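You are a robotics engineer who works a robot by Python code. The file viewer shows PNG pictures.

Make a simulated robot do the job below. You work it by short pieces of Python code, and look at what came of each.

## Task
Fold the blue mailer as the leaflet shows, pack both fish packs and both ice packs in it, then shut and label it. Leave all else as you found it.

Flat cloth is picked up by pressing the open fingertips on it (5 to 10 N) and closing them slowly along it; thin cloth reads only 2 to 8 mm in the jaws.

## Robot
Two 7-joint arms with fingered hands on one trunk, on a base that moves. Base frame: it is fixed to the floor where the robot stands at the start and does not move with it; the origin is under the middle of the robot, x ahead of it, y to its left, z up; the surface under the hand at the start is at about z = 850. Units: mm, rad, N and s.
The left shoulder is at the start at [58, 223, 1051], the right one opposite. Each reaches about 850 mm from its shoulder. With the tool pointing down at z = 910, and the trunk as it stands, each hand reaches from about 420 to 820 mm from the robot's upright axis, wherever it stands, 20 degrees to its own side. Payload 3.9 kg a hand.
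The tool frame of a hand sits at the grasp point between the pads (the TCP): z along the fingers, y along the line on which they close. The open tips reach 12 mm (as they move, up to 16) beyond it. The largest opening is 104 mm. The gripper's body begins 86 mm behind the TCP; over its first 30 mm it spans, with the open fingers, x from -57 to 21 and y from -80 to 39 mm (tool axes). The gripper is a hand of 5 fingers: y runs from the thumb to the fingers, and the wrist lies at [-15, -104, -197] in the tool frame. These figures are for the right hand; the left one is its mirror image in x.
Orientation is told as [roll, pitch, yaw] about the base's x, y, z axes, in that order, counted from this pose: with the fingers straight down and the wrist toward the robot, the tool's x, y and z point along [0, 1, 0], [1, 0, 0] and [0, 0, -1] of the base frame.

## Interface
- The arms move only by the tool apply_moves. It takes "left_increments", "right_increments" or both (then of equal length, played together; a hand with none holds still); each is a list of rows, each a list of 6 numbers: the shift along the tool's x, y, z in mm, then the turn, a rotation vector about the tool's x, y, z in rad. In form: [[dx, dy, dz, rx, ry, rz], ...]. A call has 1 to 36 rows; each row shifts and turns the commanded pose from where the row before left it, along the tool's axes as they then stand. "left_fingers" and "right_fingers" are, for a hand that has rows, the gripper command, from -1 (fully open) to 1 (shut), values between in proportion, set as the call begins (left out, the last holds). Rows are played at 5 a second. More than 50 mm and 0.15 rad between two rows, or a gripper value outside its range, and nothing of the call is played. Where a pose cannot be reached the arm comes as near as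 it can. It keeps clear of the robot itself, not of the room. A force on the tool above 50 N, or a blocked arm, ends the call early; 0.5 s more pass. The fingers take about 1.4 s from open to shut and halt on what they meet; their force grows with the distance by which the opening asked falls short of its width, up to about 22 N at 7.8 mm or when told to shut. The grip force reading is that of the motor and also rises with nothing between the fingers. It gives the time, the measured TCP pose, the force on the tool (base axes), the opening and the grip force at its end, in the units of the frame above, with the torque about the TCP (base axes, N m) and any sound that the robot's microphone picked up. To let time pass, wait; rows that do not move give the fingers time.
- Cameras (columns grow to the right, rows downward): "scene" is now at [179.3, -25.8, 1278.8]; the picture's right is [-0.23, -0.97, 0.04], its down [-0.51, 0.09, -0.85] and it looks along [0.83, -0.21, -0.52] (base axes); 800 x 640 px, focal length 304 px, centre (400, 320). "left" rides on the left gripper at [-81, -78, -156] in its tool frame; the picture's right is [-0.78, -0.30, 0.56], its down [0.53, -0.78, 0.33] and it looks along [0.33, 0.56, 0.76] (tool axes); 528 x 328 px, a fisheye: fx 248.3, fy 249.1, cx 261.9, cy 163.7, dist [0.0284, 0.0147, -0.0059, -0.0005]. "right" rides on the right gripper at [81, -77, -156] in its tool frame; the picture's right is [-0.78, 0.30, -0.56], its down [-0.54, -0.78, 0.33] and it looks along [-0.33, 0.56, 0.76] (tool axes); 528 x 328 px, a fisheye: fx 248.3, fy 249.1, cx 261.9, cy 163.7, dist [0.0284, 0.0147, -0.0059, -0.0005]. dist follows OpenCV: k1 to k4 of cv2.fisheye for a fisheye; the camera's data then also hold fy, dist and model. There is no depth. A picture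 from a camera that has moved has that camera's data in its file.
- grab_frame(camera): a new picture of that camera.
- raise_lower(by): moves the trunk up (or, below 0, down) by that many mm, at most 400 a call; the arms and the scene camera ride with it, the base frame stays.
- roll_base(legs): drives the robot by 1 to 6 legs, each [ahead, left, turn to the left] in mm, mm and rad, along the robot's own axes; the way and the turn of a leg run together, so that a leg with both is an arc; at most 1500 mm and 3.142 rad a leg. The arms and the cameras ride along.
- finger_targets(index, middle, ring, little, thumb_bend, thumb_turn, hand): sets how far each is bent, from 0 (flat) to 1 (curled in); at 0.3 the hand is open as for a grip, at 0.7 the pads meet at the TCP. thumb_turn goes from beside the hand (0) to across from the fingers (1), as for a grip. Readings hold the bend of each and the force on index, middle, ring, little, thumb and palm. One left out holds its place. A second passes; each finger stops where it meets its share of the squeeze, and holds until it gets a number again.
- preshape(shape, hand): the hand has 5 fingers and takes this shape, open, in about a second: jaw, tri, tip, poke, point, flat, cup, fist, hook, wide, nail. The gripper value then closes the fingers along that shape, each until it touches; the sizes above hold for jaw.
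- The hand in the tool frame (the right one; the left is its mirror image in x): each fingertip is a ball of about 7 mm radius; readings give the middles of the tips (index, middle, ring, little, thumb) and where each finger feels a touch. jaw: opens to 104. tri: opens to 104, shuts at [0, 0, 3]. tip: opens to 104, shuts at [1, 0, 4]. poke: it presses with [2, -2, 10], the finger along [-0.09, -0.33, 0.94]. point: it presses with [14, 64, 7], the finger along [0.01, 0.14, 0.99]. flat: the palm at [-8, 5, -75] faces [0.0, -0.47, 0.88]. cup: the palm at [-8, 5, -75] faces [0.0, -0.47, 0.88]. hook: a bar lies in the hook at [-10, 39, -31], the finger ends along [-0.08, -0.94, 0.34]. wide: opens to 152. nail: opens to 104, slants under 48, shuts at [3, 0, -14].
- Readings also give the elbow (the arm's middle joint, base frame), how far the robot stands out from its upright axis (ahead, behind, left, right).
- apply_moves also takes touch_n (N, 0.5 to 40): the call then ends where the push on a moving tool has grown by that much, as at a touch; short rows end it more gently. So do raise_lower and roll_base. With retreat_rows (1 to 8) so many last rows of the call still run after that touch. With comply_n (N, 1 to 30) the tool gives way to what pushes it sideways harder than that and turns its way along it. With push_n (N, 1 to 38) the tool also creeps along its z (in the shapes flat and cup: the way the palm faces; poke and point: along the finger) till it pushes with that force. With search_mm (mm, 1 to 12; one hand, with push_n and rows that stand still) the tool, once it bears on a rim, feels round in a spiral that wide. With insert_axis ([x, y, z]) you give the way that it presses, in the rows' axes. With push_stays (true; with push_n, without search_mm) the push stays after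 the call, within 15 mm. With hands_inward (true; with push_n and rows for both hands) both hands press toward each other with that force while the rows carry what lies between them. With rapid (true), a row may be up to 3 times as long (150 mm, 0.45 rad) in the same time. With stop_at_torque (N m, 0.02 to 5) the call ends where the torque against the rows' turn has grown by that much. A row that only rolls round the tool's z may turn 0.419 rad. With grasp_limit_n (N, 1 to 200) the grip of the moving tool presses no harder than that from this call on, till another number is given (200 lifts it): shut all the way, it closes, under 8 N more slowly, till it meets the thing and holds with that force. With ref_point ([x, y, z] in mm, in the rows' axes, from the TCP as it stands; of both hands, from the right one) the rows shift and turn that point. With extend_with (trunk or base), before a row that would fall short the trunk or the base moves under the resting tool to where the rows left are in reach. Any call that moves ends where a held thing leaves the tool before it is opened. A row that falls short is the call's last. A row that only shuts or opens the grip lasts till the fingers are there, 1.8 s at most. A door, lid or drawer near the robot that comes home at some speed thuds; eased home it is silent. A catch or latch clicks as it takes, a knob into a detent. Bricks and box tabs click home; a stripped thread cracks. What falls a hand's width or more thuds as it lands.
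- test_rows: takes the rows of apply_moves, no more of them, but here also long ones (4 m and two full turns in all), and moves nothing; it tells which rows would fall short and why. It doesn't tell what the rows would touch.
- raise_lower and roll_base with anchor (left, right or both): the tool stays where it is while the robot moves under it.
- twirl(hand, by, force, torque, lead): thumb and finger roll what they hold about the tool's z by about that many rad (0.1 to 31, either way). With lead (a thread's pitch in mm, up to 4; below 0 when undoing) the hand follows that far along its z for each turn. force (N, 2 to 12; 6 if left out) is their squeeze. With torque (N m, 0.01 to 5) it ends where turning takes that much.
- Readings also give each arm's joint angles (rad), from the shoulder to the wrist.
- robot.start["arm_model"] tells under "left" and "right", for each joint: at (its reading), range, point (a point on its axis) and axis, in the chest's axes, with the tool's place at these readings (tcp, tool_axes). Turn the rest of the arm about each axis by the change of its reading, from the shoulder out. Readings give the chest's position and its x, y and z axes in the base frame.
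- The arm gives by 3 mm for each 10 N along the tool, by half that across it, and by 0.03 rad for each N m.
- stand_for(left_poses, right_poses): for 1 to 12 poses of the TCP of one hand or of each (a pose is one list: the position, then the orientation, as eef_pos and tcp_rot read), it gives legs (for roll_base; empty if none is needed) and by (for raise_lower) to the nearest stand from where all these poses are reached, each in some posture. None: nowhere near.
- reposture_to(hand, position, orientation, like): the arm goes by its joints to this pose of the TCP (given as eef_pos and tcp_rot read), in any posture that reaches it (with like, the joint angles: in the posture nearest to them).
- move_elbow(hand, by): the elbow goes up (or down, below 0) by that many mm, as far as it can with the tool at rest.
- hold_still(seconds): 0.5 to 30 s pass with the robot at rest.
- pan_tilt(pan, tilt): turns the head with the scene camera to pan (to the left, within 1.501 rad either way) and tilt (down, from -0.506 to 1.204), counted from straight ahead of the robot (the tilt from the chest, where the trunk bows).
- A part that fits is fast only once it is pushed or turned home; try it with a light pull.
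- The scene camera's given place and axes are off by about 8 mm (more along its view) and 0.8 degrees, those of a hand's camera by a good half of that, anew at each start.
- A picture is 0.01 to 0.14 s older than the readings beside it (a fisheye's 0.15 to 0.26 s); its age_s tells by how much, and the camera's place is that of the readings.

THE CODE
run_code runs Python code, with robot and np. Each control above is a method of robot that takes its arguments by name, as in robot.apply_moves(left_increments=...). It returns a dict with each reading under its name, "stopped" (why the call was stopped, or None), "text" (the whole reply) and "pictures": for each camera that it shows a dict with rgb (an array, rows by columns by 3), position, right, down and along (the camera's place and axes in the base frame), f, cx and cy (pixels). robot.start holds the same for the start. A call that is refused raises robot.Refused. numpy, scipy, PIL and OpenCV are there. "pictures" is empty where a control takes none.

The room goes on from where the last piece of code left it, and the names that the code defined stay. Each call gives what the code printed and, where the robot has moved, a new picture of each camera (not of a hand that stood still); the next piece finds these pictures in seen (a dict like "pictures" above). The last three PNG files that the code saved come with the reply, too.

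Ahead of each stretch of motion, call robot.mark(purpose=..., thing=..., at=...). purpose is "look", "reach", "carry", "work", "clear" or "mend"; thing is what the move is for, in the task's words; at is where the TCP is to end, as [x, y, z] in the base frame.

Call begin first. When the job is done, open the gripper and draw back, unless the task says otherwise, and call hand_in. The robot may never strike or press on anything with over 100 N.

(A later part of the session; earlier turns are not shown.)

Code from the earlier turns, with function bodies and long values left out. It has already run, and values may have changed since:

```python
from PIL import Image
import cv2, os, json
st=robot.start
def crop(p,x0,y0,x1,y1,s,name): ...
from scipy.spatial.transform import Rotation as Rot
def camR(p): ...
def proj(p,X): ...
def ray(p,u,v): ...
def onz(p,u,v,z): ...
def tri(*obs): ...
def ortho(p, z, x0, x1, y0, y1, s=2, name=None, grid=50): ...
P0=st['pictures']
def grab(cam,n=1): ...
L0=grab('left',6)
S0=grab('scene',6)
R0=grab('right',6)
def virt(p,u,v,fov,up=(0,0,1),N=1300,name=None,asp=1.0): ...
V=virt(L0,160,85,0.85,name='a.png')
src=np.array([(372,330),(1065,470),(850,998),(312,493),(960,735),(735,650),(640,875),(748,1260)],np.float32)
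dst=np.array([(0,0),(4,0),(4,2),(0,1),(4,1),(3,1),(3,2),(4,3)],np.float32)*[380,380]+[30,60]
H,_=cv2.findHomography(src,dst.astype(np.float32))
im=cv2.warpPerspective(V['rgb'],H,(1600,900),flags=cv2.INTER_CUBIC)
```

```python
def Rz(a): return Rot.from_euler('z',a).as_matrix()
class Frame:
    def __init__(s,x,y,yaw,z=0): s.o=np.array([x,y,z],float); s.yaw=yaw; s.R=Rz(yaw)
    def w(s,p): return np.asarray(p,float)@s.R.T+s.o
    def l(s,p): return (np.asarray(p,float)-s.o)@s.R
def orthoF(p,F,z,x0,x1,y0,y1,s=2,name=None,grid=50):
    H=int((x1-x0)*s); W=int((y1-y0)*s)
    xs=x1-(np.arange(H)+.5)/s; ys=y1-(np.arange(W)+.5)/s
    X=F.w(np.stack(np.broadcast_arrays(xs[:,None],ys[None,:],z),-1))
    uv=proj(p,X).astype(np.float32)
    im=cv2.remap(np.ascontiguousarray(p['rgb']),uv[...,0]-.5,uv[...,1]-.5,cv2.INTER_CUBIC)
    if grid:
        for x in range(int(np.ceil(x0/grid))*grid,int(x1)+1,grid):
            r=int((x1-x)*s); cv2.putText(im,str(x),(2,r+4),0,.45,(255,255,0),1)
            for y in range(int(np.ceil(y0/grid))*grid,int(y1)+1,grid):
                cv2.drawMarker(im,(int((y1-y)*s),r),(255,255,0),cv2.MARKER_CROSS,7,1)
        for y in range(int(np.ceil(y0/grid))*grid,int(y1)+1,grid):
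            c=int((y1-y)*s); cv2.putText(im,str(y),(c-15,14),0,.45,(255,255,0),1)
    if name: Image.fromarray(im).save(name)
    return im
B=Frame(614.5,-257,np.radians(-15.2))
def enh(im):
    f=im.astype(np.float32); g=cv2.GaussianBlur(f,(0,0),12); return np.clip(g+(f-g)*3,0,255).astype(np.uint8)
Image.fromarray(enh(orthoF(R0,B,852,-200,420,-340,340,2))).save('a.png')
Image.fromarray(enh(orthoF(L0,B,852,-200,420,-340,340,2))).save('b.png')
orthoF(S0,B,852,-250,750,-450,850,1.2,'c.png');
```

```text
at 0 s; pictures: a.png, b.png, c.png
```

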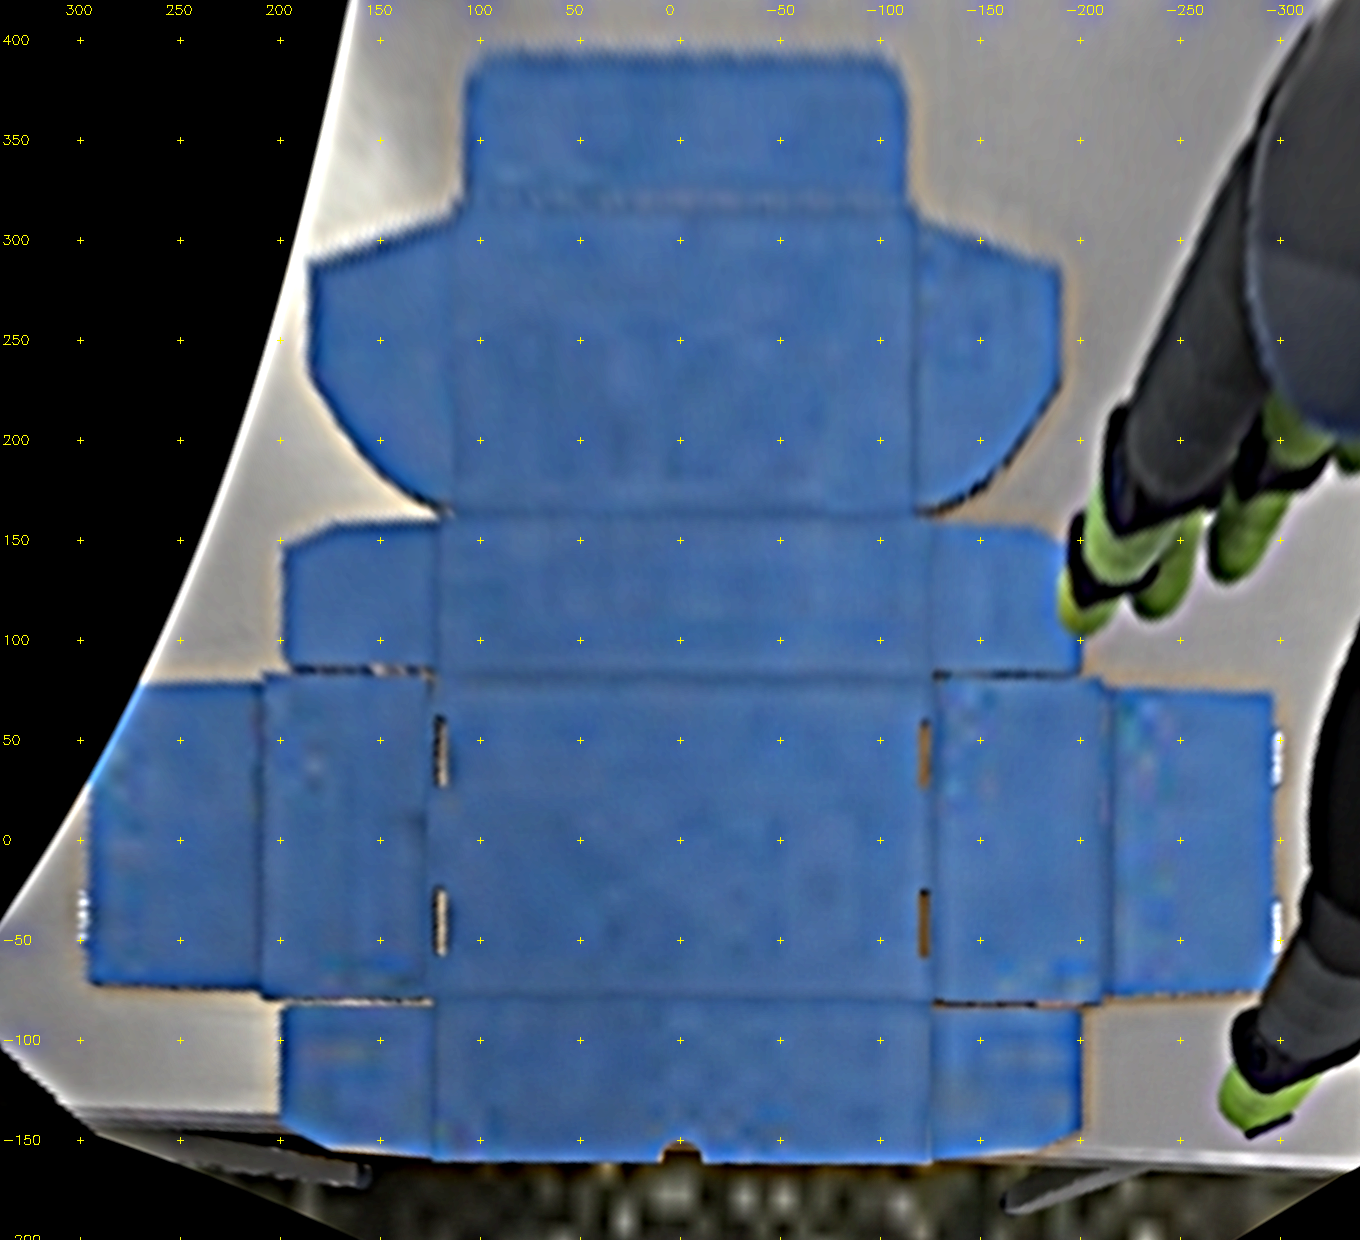

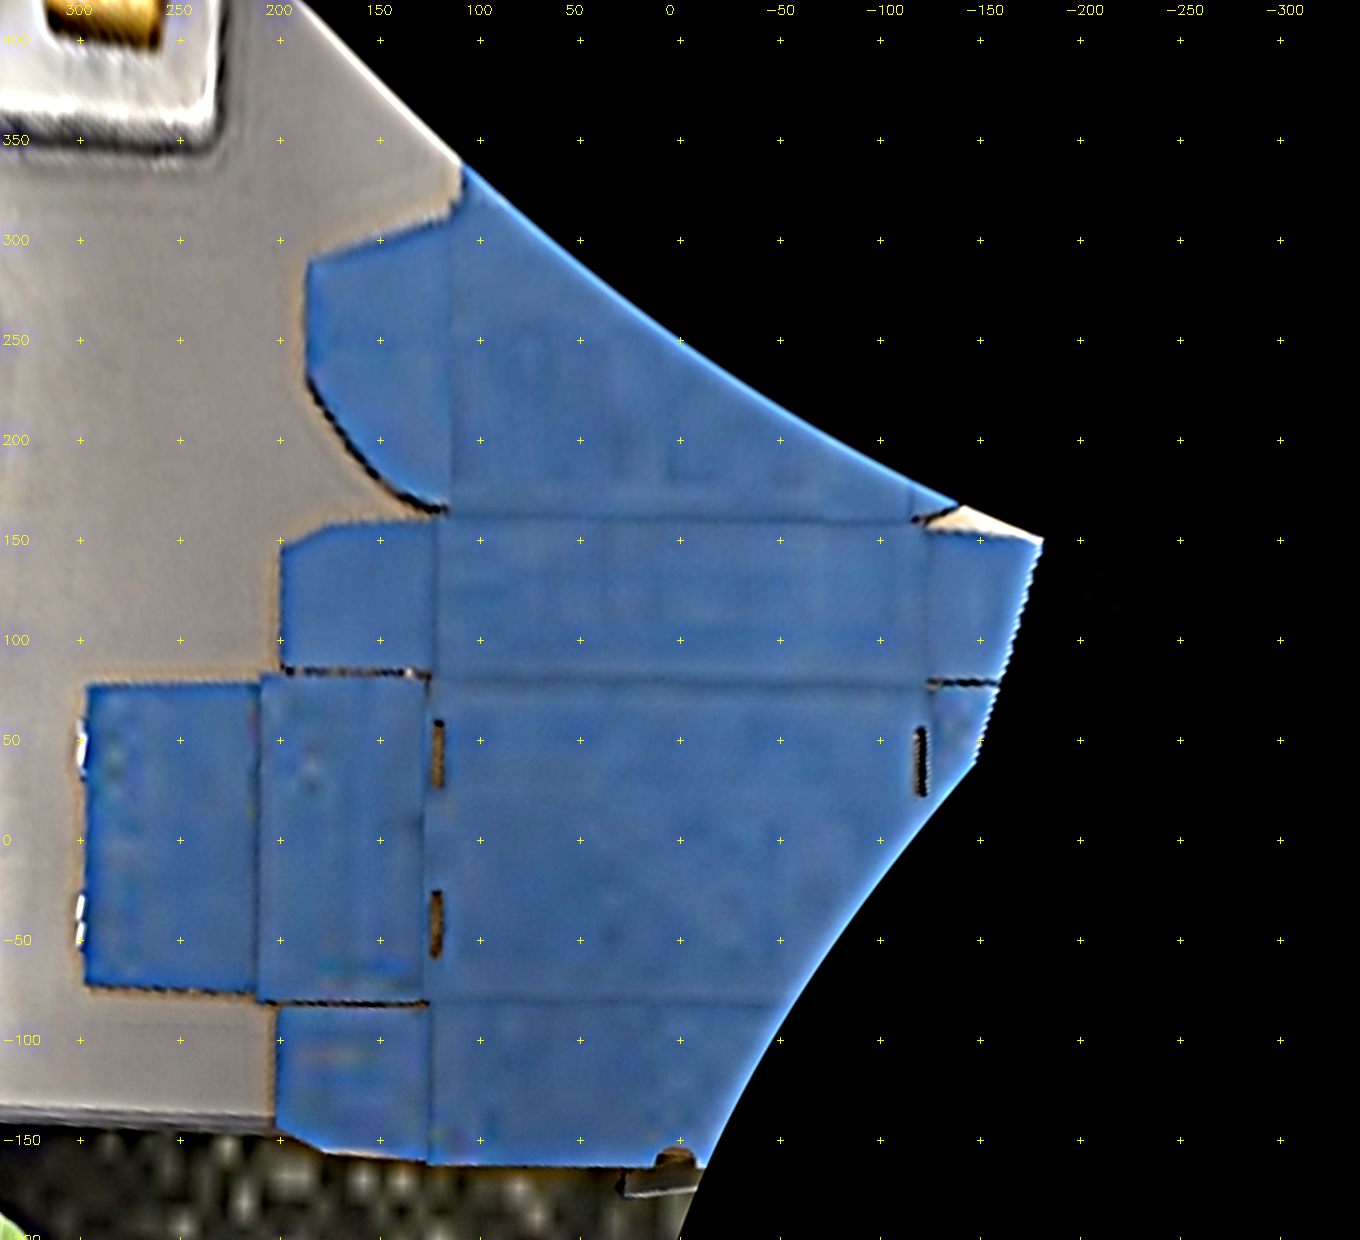

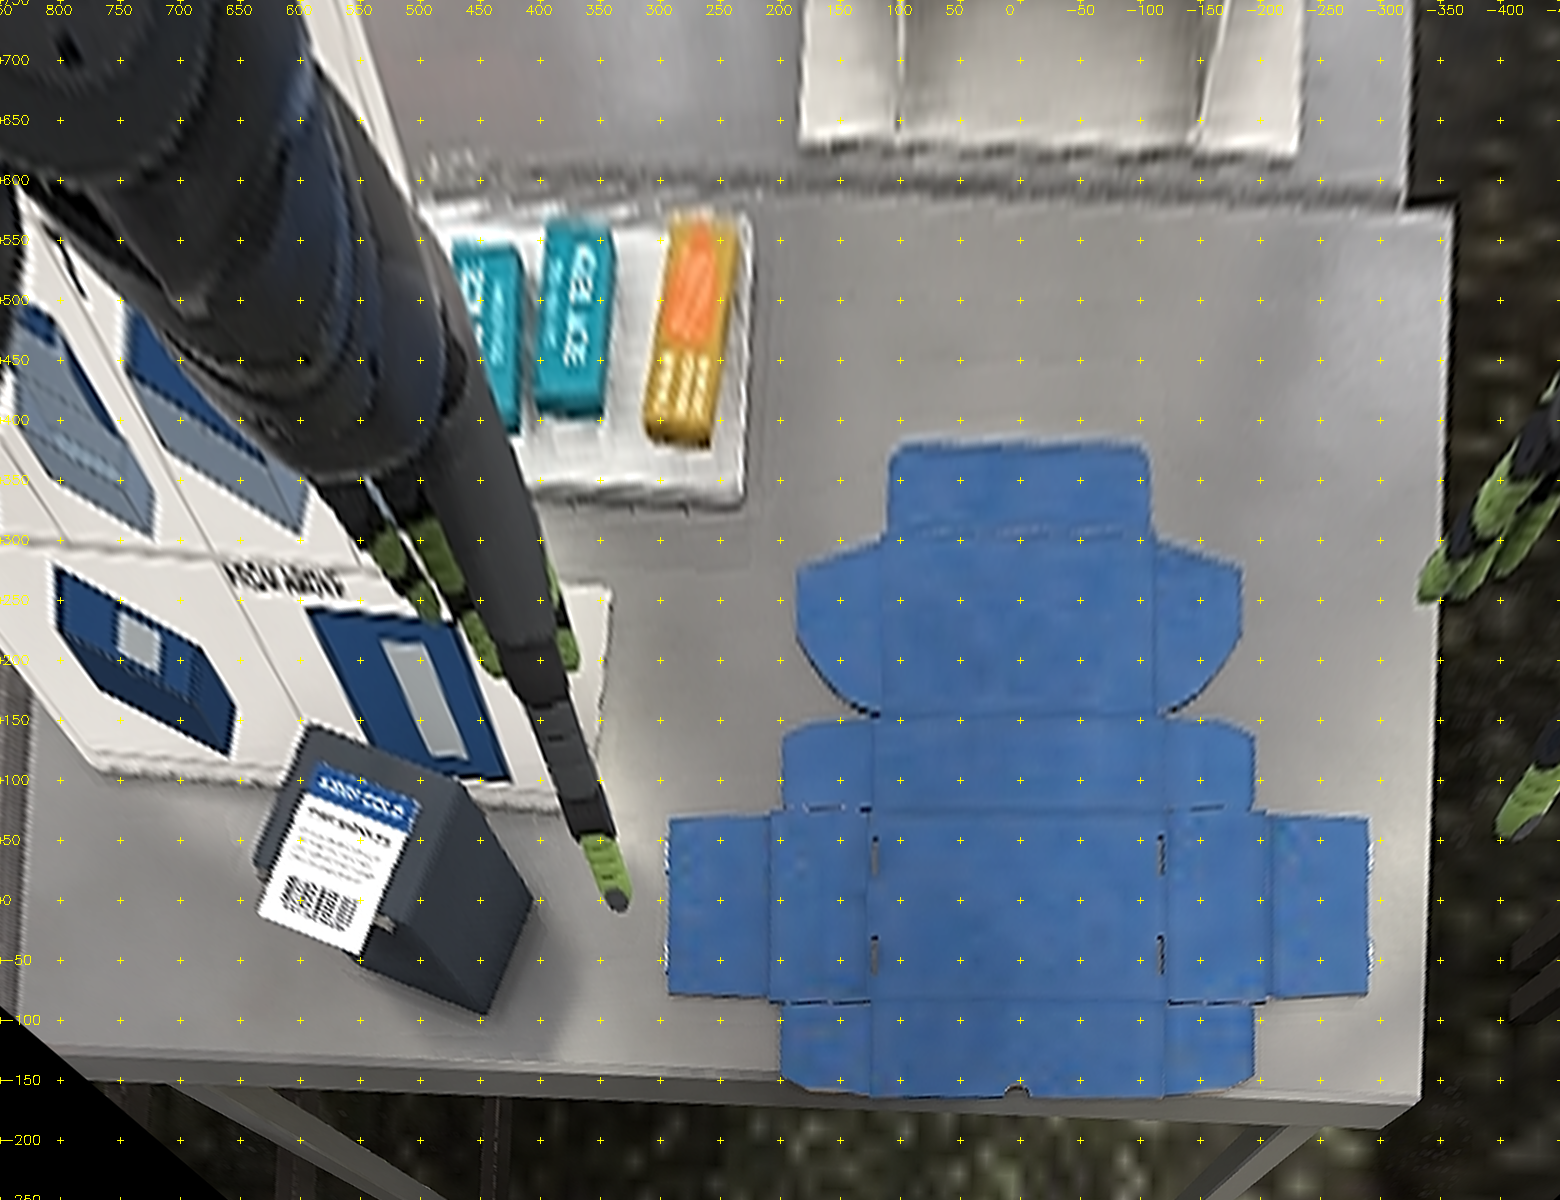

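```python
for uv in [(180,578),(522,615),(670,410),(690,430)]:
    X=onz(S0,*uv,0); print(uv,X,B.l(X))
for uv in [(745,285),(800,300),(760,262)]:
    X=onz(S0,*uv,850); print(uv,X,B.l(X))
AM=st['arm_model']
R0T=np.array([[0,1,0],[1,0,0],[0,0,-1]],float).T   # columns = tool axes at zero orientation
def rpy2R(r): return Rot.from_euler('xyz',r).as_matrix()@R0T
def R2rpy(R): return Rot.from_matrix(R@R0T.T).as_euler('xyz')
def rod(a,t):
    K=np.array([[0,-a[2],a[1]],[a[2],0,-a[0]],[-a[1],a[0],0]]); return np.eye(3)+np.sin(t)*K+(1-np.cos(t))*K@K
ARM={}
for h in ('left','right'):
    m=AM[h]; ax=np.array(m['axis'],float); ax/=np.linalg.norm(ax,axis=1)[:,None]
    Rt=np.array(m['tool_axes'],float).T; u,s_,vt=np.linalg.svd(Rt)
    ARM[h]=dict(at=np.array(m['at']),rng=np.array(m['range']),pt=np.array(m['point'],float),ax=ax,tcp=np.array(m['tcp'],float),Rt=u@vt)
def fk(h,q):
    m=ARM[h]; R=np.eye(3); t=np.zeros(3); P=[];A=[]
    for i in range(7):
        P.append(R@m['pt'][i]+t); A.append(R@m['ax'][i])
        Ri=rod(m['ax'][i],q[i]-m['at'][i]); ti=m['pt'][i]-Ri@m['pt'][i]
        t=R@ti+t; R=R@Ri
    return R@m['tcp']+t,R@m['Rt'],np.array(P),np.array(A)
def ik(h,p,R,q0,it=60,marg=0.03,center=0.0):
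    m=ARM[h]; q=np.array(q0,float); lo=m['rng'][:,0]+marg; hi=m['rng'][:,1]-marg
    for k in range(it):
        x,Rx,P,A=fk(h,q)
        e=np.r_[(p-x)/300,Rot.from_matrix(R@Rx.T).as_rotvec()]
        if np.linalg.norm(e)<1e-4: break
        J=np.r_[np.cross(A,x-P).T/300,A.T]
        w=np.ones(7)
        for rep in range(3):
            Jw=J*w; dq=w*(Jw.T@np.linalg.solve(Jw@Jw.T+2e-3*np.eye(6),e))
            bad=((q<=lo+1e-6)&(dq<0))|((q>=hi-1e-6)&(dq>0))
            if not bad.any(): break
            w[bad]=0
        n=np.abs(dq).max()
        if n>0.3: dq*=0.3/n
        q=np.clip(q+dq,lo,hi)
    x,Rx,P,A=fk(h,q)
    return q,np.linalg.norm(p-x),np.linalg.norm(Rot.from_matrix(R@Rx.T).as_rotvec())
for h in ('left','right'):
    x,R,P,A=fk(h,st[h+'_joint angles']); C=np.array(st['chest axes']).T
    print(h,C@x+st['chest position'],st[h+'_eef_pos'],R2rpy(C@R)); print((P-x)@R, A[-1]@R)
print(st['text'][:300])
import inspect
print([a for a in dir(robot) if not a.startswith('_')])
```

```text
(180, 578) [738.21 541.66   0.  ] [-90.02 803.15   0.  ]
(522, 615) [ 405.01 -524.3     0.  ] [-132.08 -312.87    0.  ]
(670, 410) [  993.11 -1846.72     0.  ] [  782.17 -1434.84     0.  ]
(690, 430) [  859.15 -1817.33     0.  ] [  645.2 -1441.6     0. ]
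(745, 285) [  886.57 -1528.8    850.  ] [  596.01 -1155.97   850.  ]
(800, 300) [  757.16 -1578.32   850.  ] [  484.1  -1237.69   850.  ]
(760, 262) [ 1074.62 -1922.95   850.  ] [  880.82 -1487.04   850.  ]
left [ 544.81   27.38 1042.27] [546.4, 26.6, 1041.0] [-0. -0.  0.]
[[ 125.62 -486.94   -8.25]
 [ 195.12 -486.92   -8.28]
 [ 228.07 -396.86  -30.05]
 [ 286.75 -182.02  -87.95]
 [ 203.68 -144.56 -126.17]
 [  14.97 -104.44 -197.27]
 [  14.97  -71.37 -153.36]] [-0.  -0.6 -0.8]
right [ 459.43 -389.07 1046.97] [460.6, -389.2, 1046.0] [-0.  0. -0.]
[[ 234.62 -401.68   -3.27]
 [ 165.12 -401.66   -3.18]
 [  78.23 -402.6   -49.04]
 [-122.07 -385.65 -161.23]
 [ -98.65 -291.47 -179.88]
 [ -15.06 -104.47 -197.22]
 [ -15.01  -71.27 -153.32]] [0.  0.6 0.8]
clock: 0.0
left_eef_pos: [546.4, 26.6, 1041.0]
left_tcp_rot: [0.001, 0.002, 0.0]
left_wrist_force: [-0.6, -0.9, 0.8]
left_wrist_torque: [-0.02, 0.0, 0.01]
left_gripper_width: 103.4
left_finger_force: 0.1
left_shape: jaw
left_bend: [0.3, 0.3, 0.3, 0.3, 0.3, 0.97]
left_finger forces: [0.0, 0.0, 0.1, 0
['Refused', 'start']
at 0 s; pictures: none, as the robot has not moved
```

```python
ims=[crop(S0,545,250,665,380,6,'t.png'),crop(S0,240,270,320,380,6,'t.png')]
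W=Image.new('RGB',(1250,800)); W.paste(ims[0],(0,0)); W.paste(ims[1],(740,0)); W.save('a.png')
ims=[crop(R0,215,115,365,320,4,'t.png'),crop(L0,170,110,320,315,4,'t.png')]
W=Image.new('RGB',(1250,820)); W.paste(ims[0],(0,0)); W.paste(ims[1],(620,0)); W.save('b.png')
crop(S0,295,340,445,460,9,'c.png')
os.remove('t.png')
```

```text
at 0 s; pictures: a.png, b.png, c.png
```

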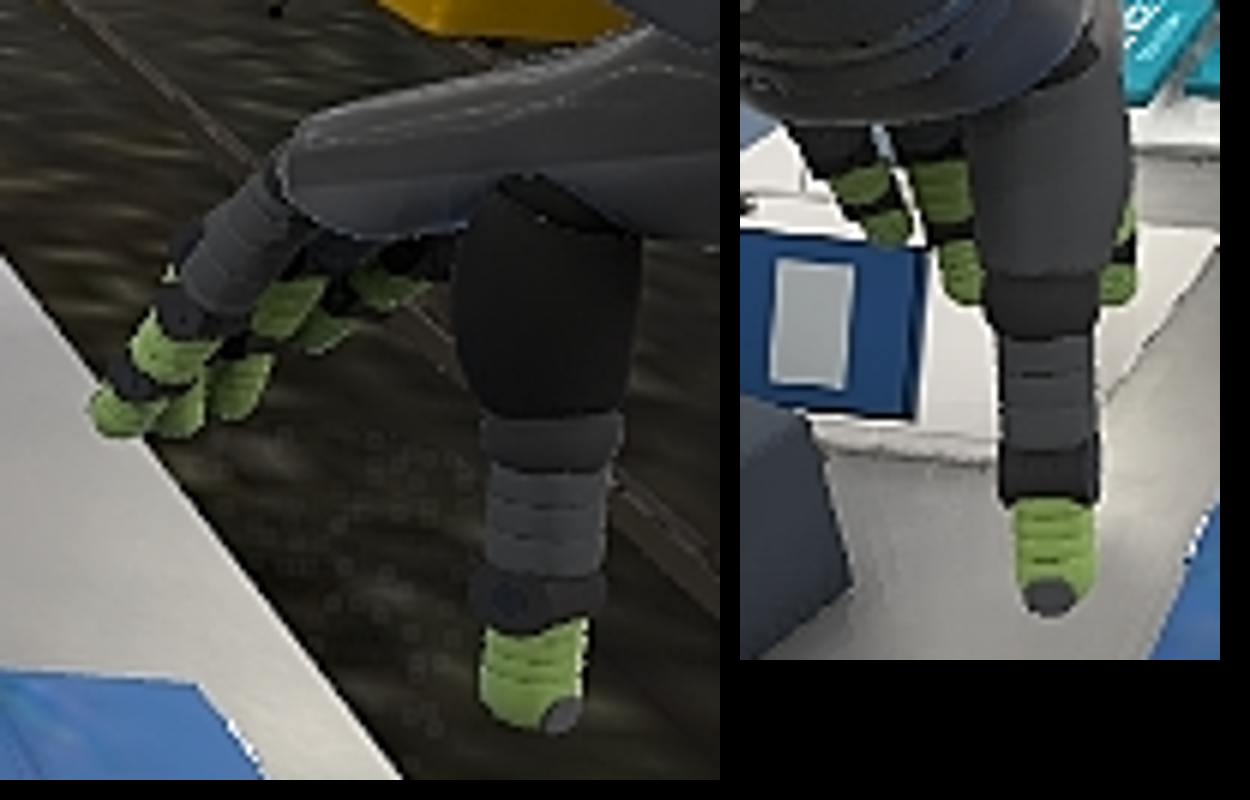

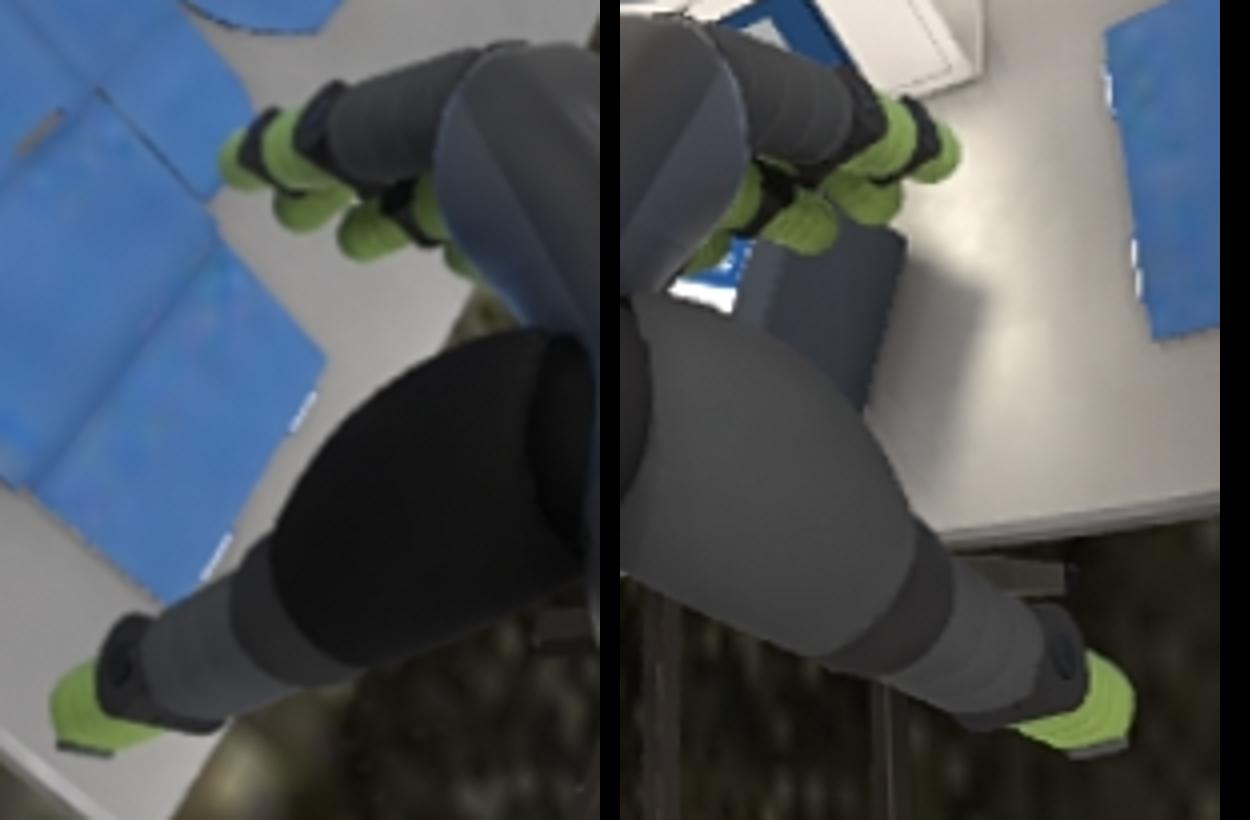

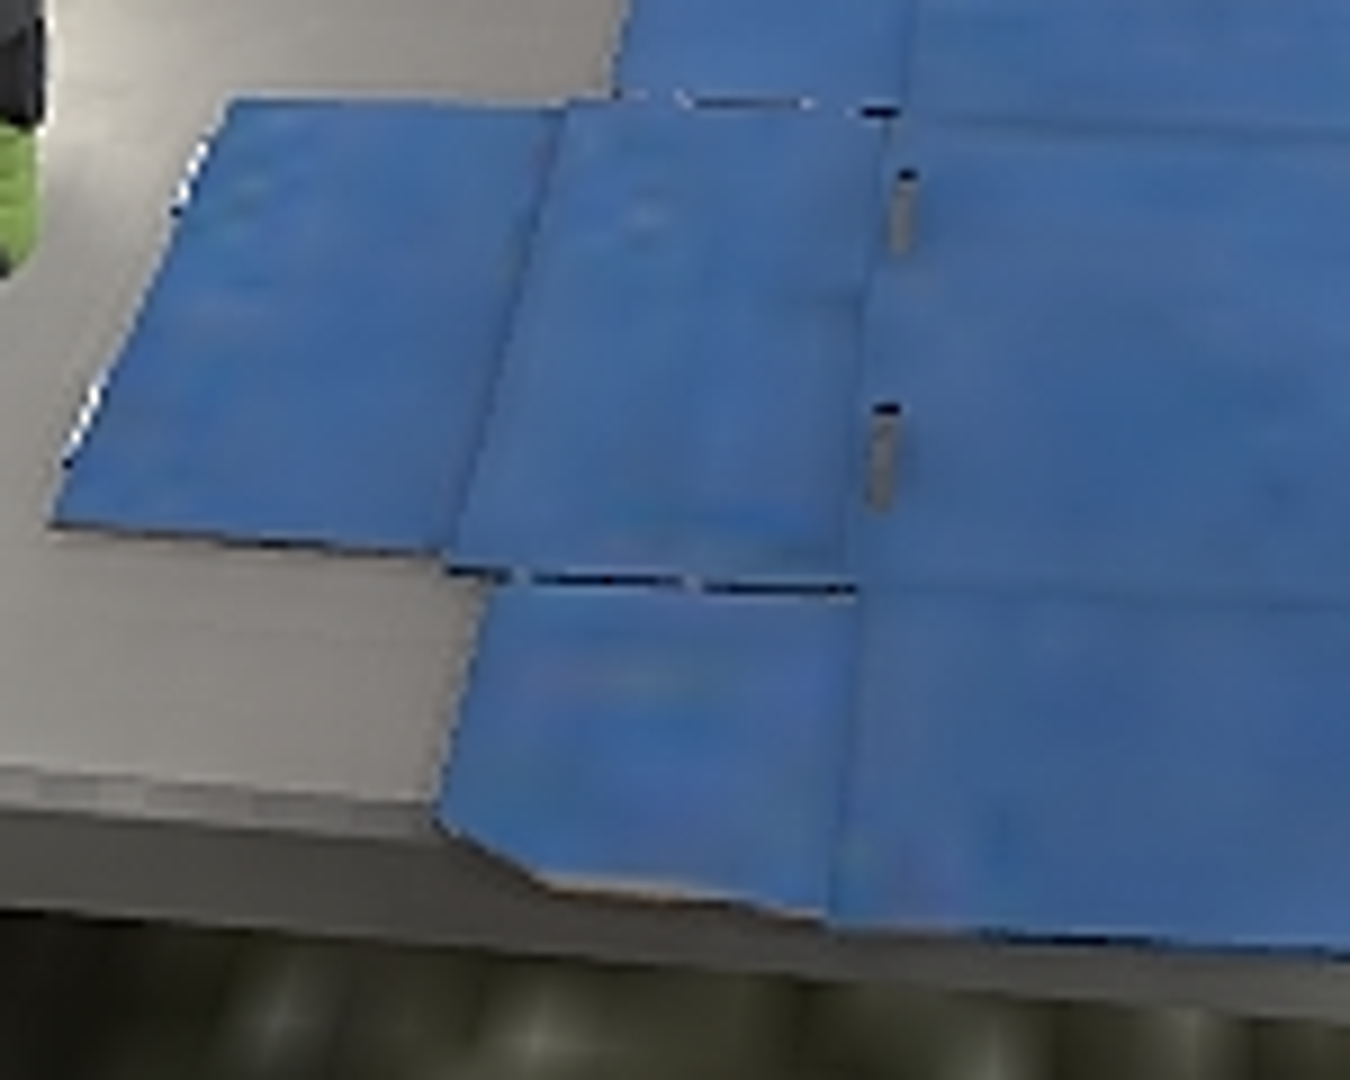

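```python
def planeview(p,o,ex,ey,a0,a1,b0,b1,s=4,grid=20):
    # picture right = ex (a), picture up = ey (b)
    W=int((a1-a0)*s);H=int((b1-b0)*s)
    A=a0+(np.arange(W)+.5)/s; Bv=b1-(np.arange(H)+.5)/s
    X=np.asarray(o,float)+A[None,:,None]*np.asarray(ex,float)+Bv[:,None,None]*np.asarray(ey,float)
    uv=proj(p,X).astype(np.float32)
    im=cv2.remap(np.ascontiguousarray(p['rgb']),uv[...,0]-.5,uv[...,1]-.5,cv2.INTER_CUBIC)
    if grid:
        for a in range(int(np.ceil(a0/grid))*grid,int(a1)+1,grid):
            c=int((a-a0)*s); cv2.putText(im,str(a),(c-12,12),0,.4,(255,255,0),1)
            for b in range(int(np.ceil(b0/grid))*grid,int(b1)+1,grid):
                cv2.drawMarker(im,(c,int((b1-b)*s)),(255,255,0),cv2.MARKER_CROSS,6,1)
        for b in range(int(np.ceil(b0/grid))*grid,int(b1)+1,grid):
            cv2.putText(im,str(b),(2,int((b1-b)*s)+4),0,.4,(255,255,0),1)
    return im
out=[]
for h,p in (('right',R0),('left',L0)):
    R=rpy2R(st[h+'_tcp_rot']); o=np.array(st[h+'_eef_pos'])
    out.append(planeview(p,o,R[:,1],-R[:,2],-100,100,-30,130,4))
Image.fromarray(np.hstack(out)).save('a.png')
R=rpy2R(st['right_tcp_rot']); o=np.array(st['right_eef_pos'])
Image.fromarray(planeview(S0,o,R[:,1],-R[:,2],-220,100,-30,280,4)).save('b.png')
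```

```text
at 0 s; pictures: a.png, b.png
```

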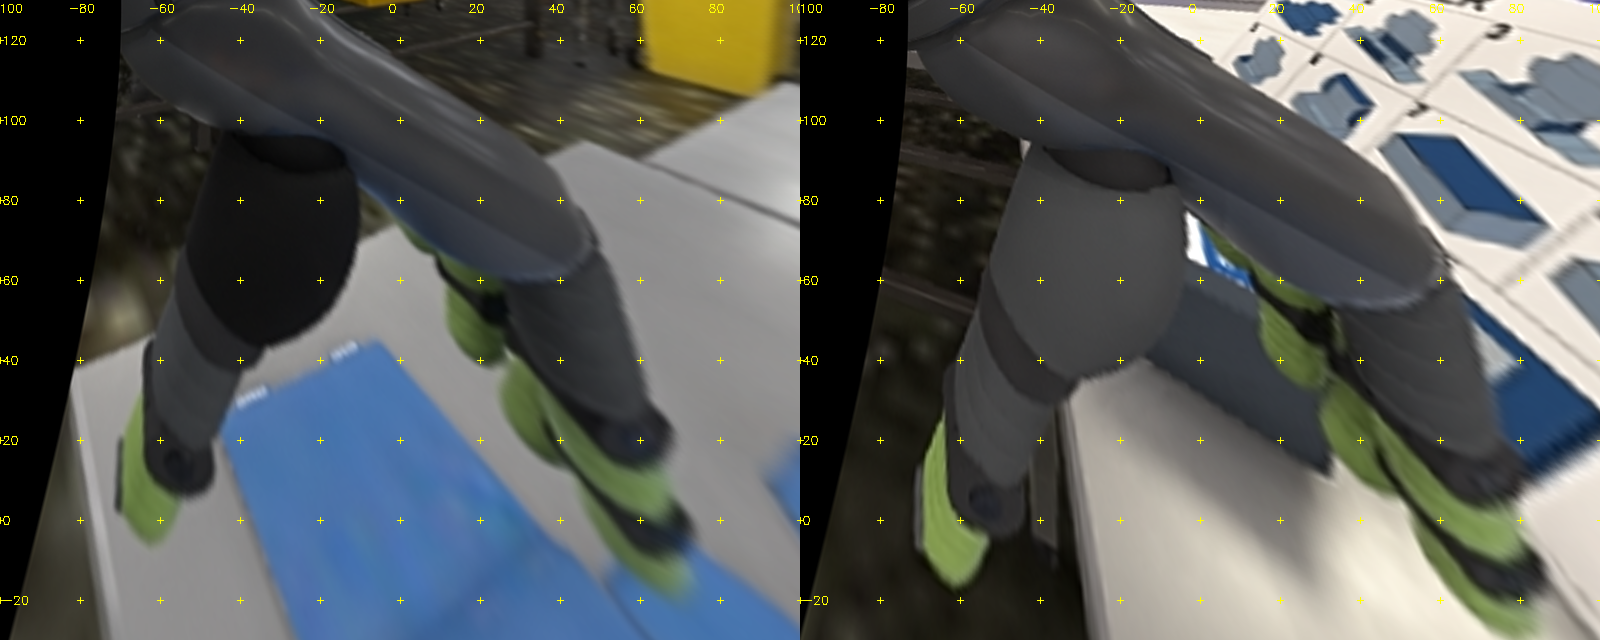

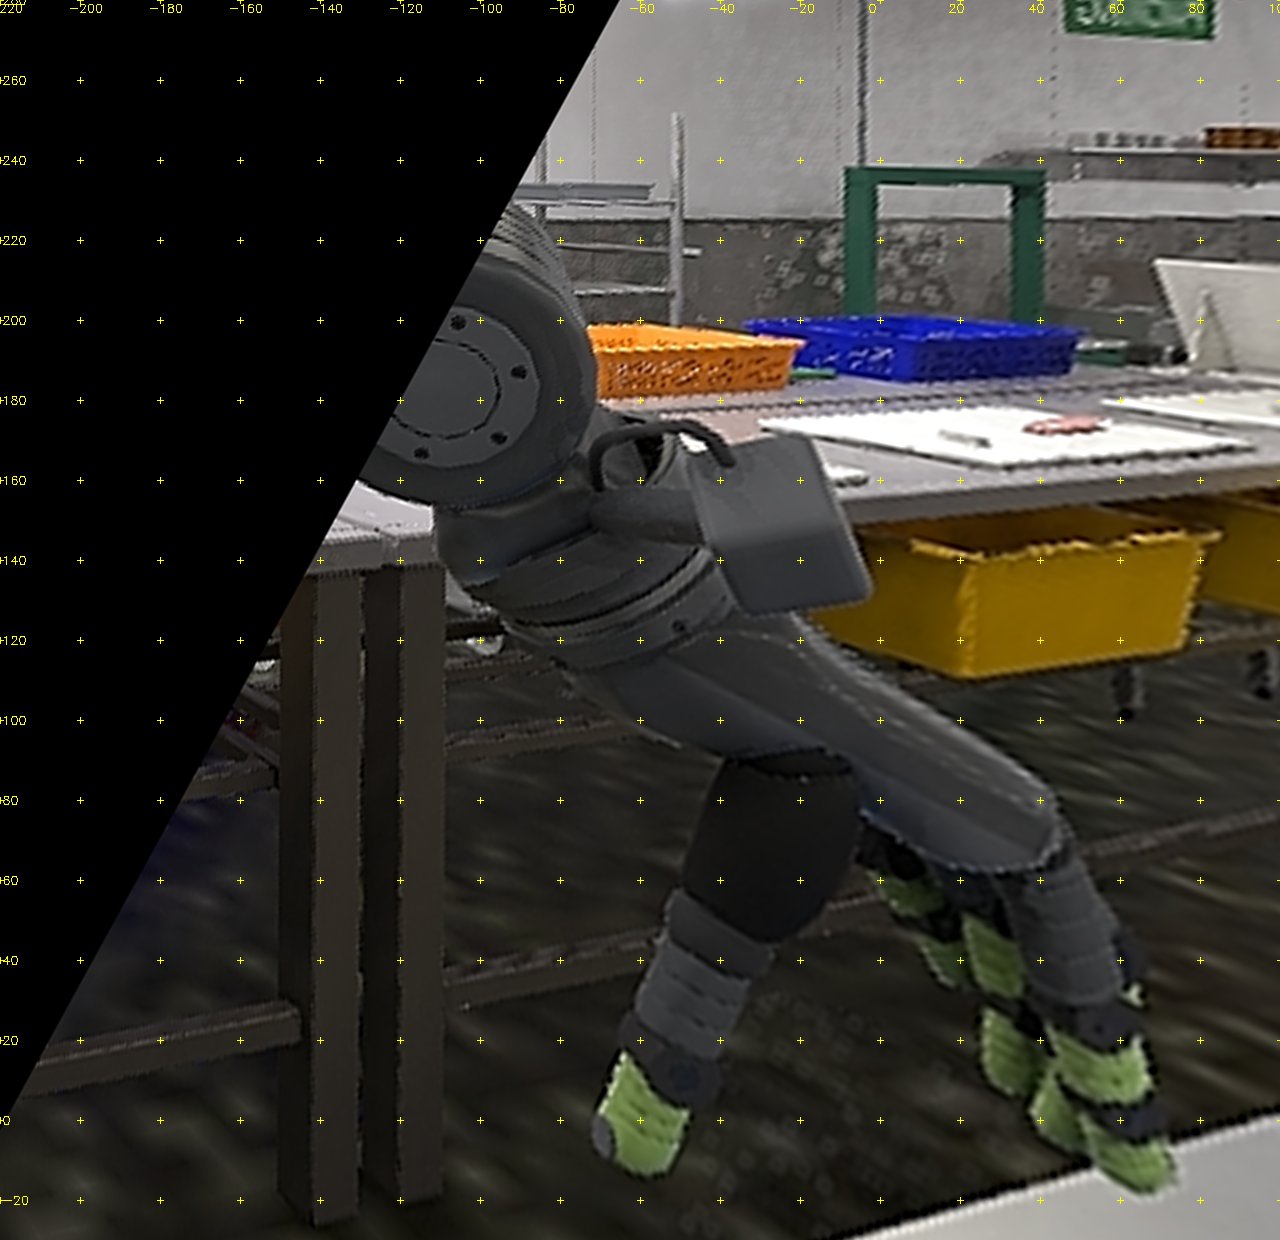

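```python
def ori(yaw=0,pitch=0,roll=0):
    # box-frame tool axes; pitch>0: fingers point toward tool +y side; roll>0: fingers point toward the hand's left
    return Rz(np.radians(yaw))@Rot.from_euler('y',-np.radians(pitch)).as_matrix()@Rot.from_euler('x',np.radians(roll)).as_matrix()@R0T
def axes(z,y):
    z=np.array(z,float); z/=np.linalg.norm(z); y=np.array(y,float); y-=z*(y@z); y/=np.linalg.norm(y); return np.array([np.cross(y,z),y,z]).T
print(ori(0,30,0)[:,2],ori(0,0,30)[:,2])
Cc=Rot.from_euler('y',np.radians(9.7)).as_matrix()
rng_=np.random.default_rng(0)
def bestik(h,p,R,Xr,Yr=0,dz=0,n=8,q0=None):
    cp=np.array([Xr+19,Yr,1056+dz]); pl=Cc.T@(np.array(p,float)-cp); Rl=Cc.T@R
    m=ARM[h]; best=None
    for i in range(n):
        s=(m['at'] if q0 is None else q0) if i==0 else rng_.uniform(m['rng'][:,0],m['rng'][:,1])*0.8
        q,e1,e2=ik(h,pl,Rl,s,it=50)
        if e1<2 and e2<0.01:
            mg=np.minimum(q-m['rng'][:,0],m['rng'][:,1]-q).min(); el=Cc@fk(h,q)[2][3]+cp
            if el[2]>950 and (best is None or mg>best[0]): best=(mg,q,el)
    return best
keys=[('left',(30,70,855),ori(-45,0)),('right',(-120,-70,890),ori(10,45)),('right',(0,-70,915),ori(0,0)),('right',(120,-185,860),ori(80,10)),
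('right',(60,-90,915),axes((0,1,-.3),(1,0,0))),('right',(130,-130,915),axes((0,1,-.3),(0,0,-1))),('right',(0,-280,860),ori(90,10)),('left',(0,280,860),ori(-90,10)),('right',(0,-120,900),ori(90,0)),('right',(0,-120,900),ori(90,-20)),('right',(-80,-120,900),ori(45,0))]
for Xr in (-620,-560,-500):
  for dz in (0,120):
    print(Xr,dz,[ (lambda b: None if b is None else round(b[0],2))(bestik(h,p,R,Xr,0,dz)) for h,p,R in keys])
```

```text
[ 0.5   0.   -0.87] [ 0.    0.5  -0.87]
-620 0 [None, np.float64(0.14), np.float64(0.24), None, np.float64(0.07), None, np.float64(0.45), np.float64(0.45), np.float64(0.42), np.float64(0.45), np.float64(0.71)]
-620 120 [np.float64(0.6), None, np.float64(0.59), None, np.float64(0.71), None, np.float64(0.36), np.float64(0.4), np.float64(0.49), np.float64(0.47), np.float64(0.73)]
-560 0 [np.float64(0.63), None, np.float64(0.65), np.float64(0.42), np.float64(0.16), np.float64(0.28), np.float64(0.08), np.float64(0.52), np.float64(0.5), np.float64(0.23), np.float64(0.09)]
-560 120 [np.float64(0.95), None, np.float64(0.41), None, np.float64(0.05), np.float64(0.23), np.float64(0.64), np.float64(0.46), np.float64(0.84), np.float64(0.28), np.float64(0.49)]
-500 0 [np.float64(0.68), None, np.float64(0.3), np.float64(0.75), np.float64(0.15), np.float64(0.64), np.float64(0.54), np.float64(0.62), np.float64(0.74), np.float64(0.54), np.float64(0.25)]
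-500 120 [np.float64(0.71), None, np.float64(0.49), np.float64(0.56), np.float64(0.85), np.float64(0.67), np.float64(0.45), np.float64(0.84), np.float64(0.68), np.float64(0.23), np.float64(0.27)]
at 0 s; pictures: none, as the robot has not moved
```

```python
S=dict(st)   # latest readings
def upd(r):
    for k,v in r.items():
        if k not in ('pictures',): S[k]=v
    return r
def leg_to(x,y,th):
    x0,y0,t0=S['robot x, y, heading']; d=Rz(-t0)[:2,:2]@np.array([x-x0,y-y0]); a=th-t0
    if abs(a)>1e-3:
        Vm=np.array([[np.sin(a),-(1-np.cos(a))],[1-np.cos(a),np.sin(a)]])/a; d=np.linalg.solve(Vm,d)
    return [float(d[0]),float(d[1]),float(a)]
tgt=B.w([-540,0,0]); lg=leg_to(tgt[0],tgt[1],B.yaw); print(tgt,lg)
robot.mark(purpose='reach',thing='blue mailer',at=B.w([6,27,1041]).tolist())
r=upd(robot.roll_base(legs=[lg])); print(r['text'])
```

```text
[  93.39 -115.42    0.  ] [106.79549161058652, -101.51371688739997, -0.2712900463031381]
clock: 1.8
left_eef_pos: [624.8, -236.7, 1040.6]
left_tcp_rot: [0.003, 0.005, -0.271]
left_wrist_force: [0.1, 1.1, 0.2]
left_wrist_torque: [0.01, -0.01, 0.0]
left_gripper_width: 103.9
left_finger_force: 0.1
left_shape: jaw
left_bend: [0.3, 0.3, 0.3, 0.3, 0.3, 0.97]
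left_finger forces: [0.0, 0.1, 0.0, 0.0, 0.0, 0.1]
left_fingertips: [[-4.6, 58.4, 2.3], [10.2, 59.0, 3.9], [27.9, 60.3, -0.4], [42.8, 56.9, -19.0], [0.3, -58.9, 2.4]]
left_joint angles: [1.976, 0.339, -1.278, 1.618, -1.951, 1.73, -1.951]
left_elbow: [525.8, 91.8, 1131.4]
right_eef_pos: [431.8, -615.2, 1044.1]
right_tcp_rot: [0.006, 0.006, -0.27]
right_wrist_force: [-0.6, -0.3, -0.6]
right_wrist_torque: [0.01, 0.01, 0.0]
right_gripper_width: 103.6
right_finger_force: 0.0
right_shape: jaw
right_bend: [0.3, 0.3, 0.3, 0.3, 0.3, 0.97]
right_finger forces: [0.1, 0.1, 0.0, 0.0, 0.0, 0.1]
right_fingertips: [[5.4, 58.0, 1.8], [-11.7, 59.3, 3.7], [-27.8, 59.5, -0.2], [-42.8, 56.6, -18.5], [-0.1, -59.0, 2.3]]
right_joint angles: [0.187, 2.056, 0.265, 1.904, 1.845, -1.07, 0.48]
right_elbow: [26.5, -625.4, 1209.7]
trunk travel left (down, up): [-175.0, 216.0]
robot x, y, heading: [91.2, -116.9, -0.272]
stands out: [624.0, 423.0, 381.0, 591.0]
chest position: [110.8, -122.8, 1056.8]
chest axes: [[0.9499, -0.2629, -0.1688], [0.2671, 0.9637, 0.0027], [0.162, -0.0476, 0.9856]]
head pan, tilt: [-0.234, 0.382]
at 2 s; pictures: scene, right, left
```

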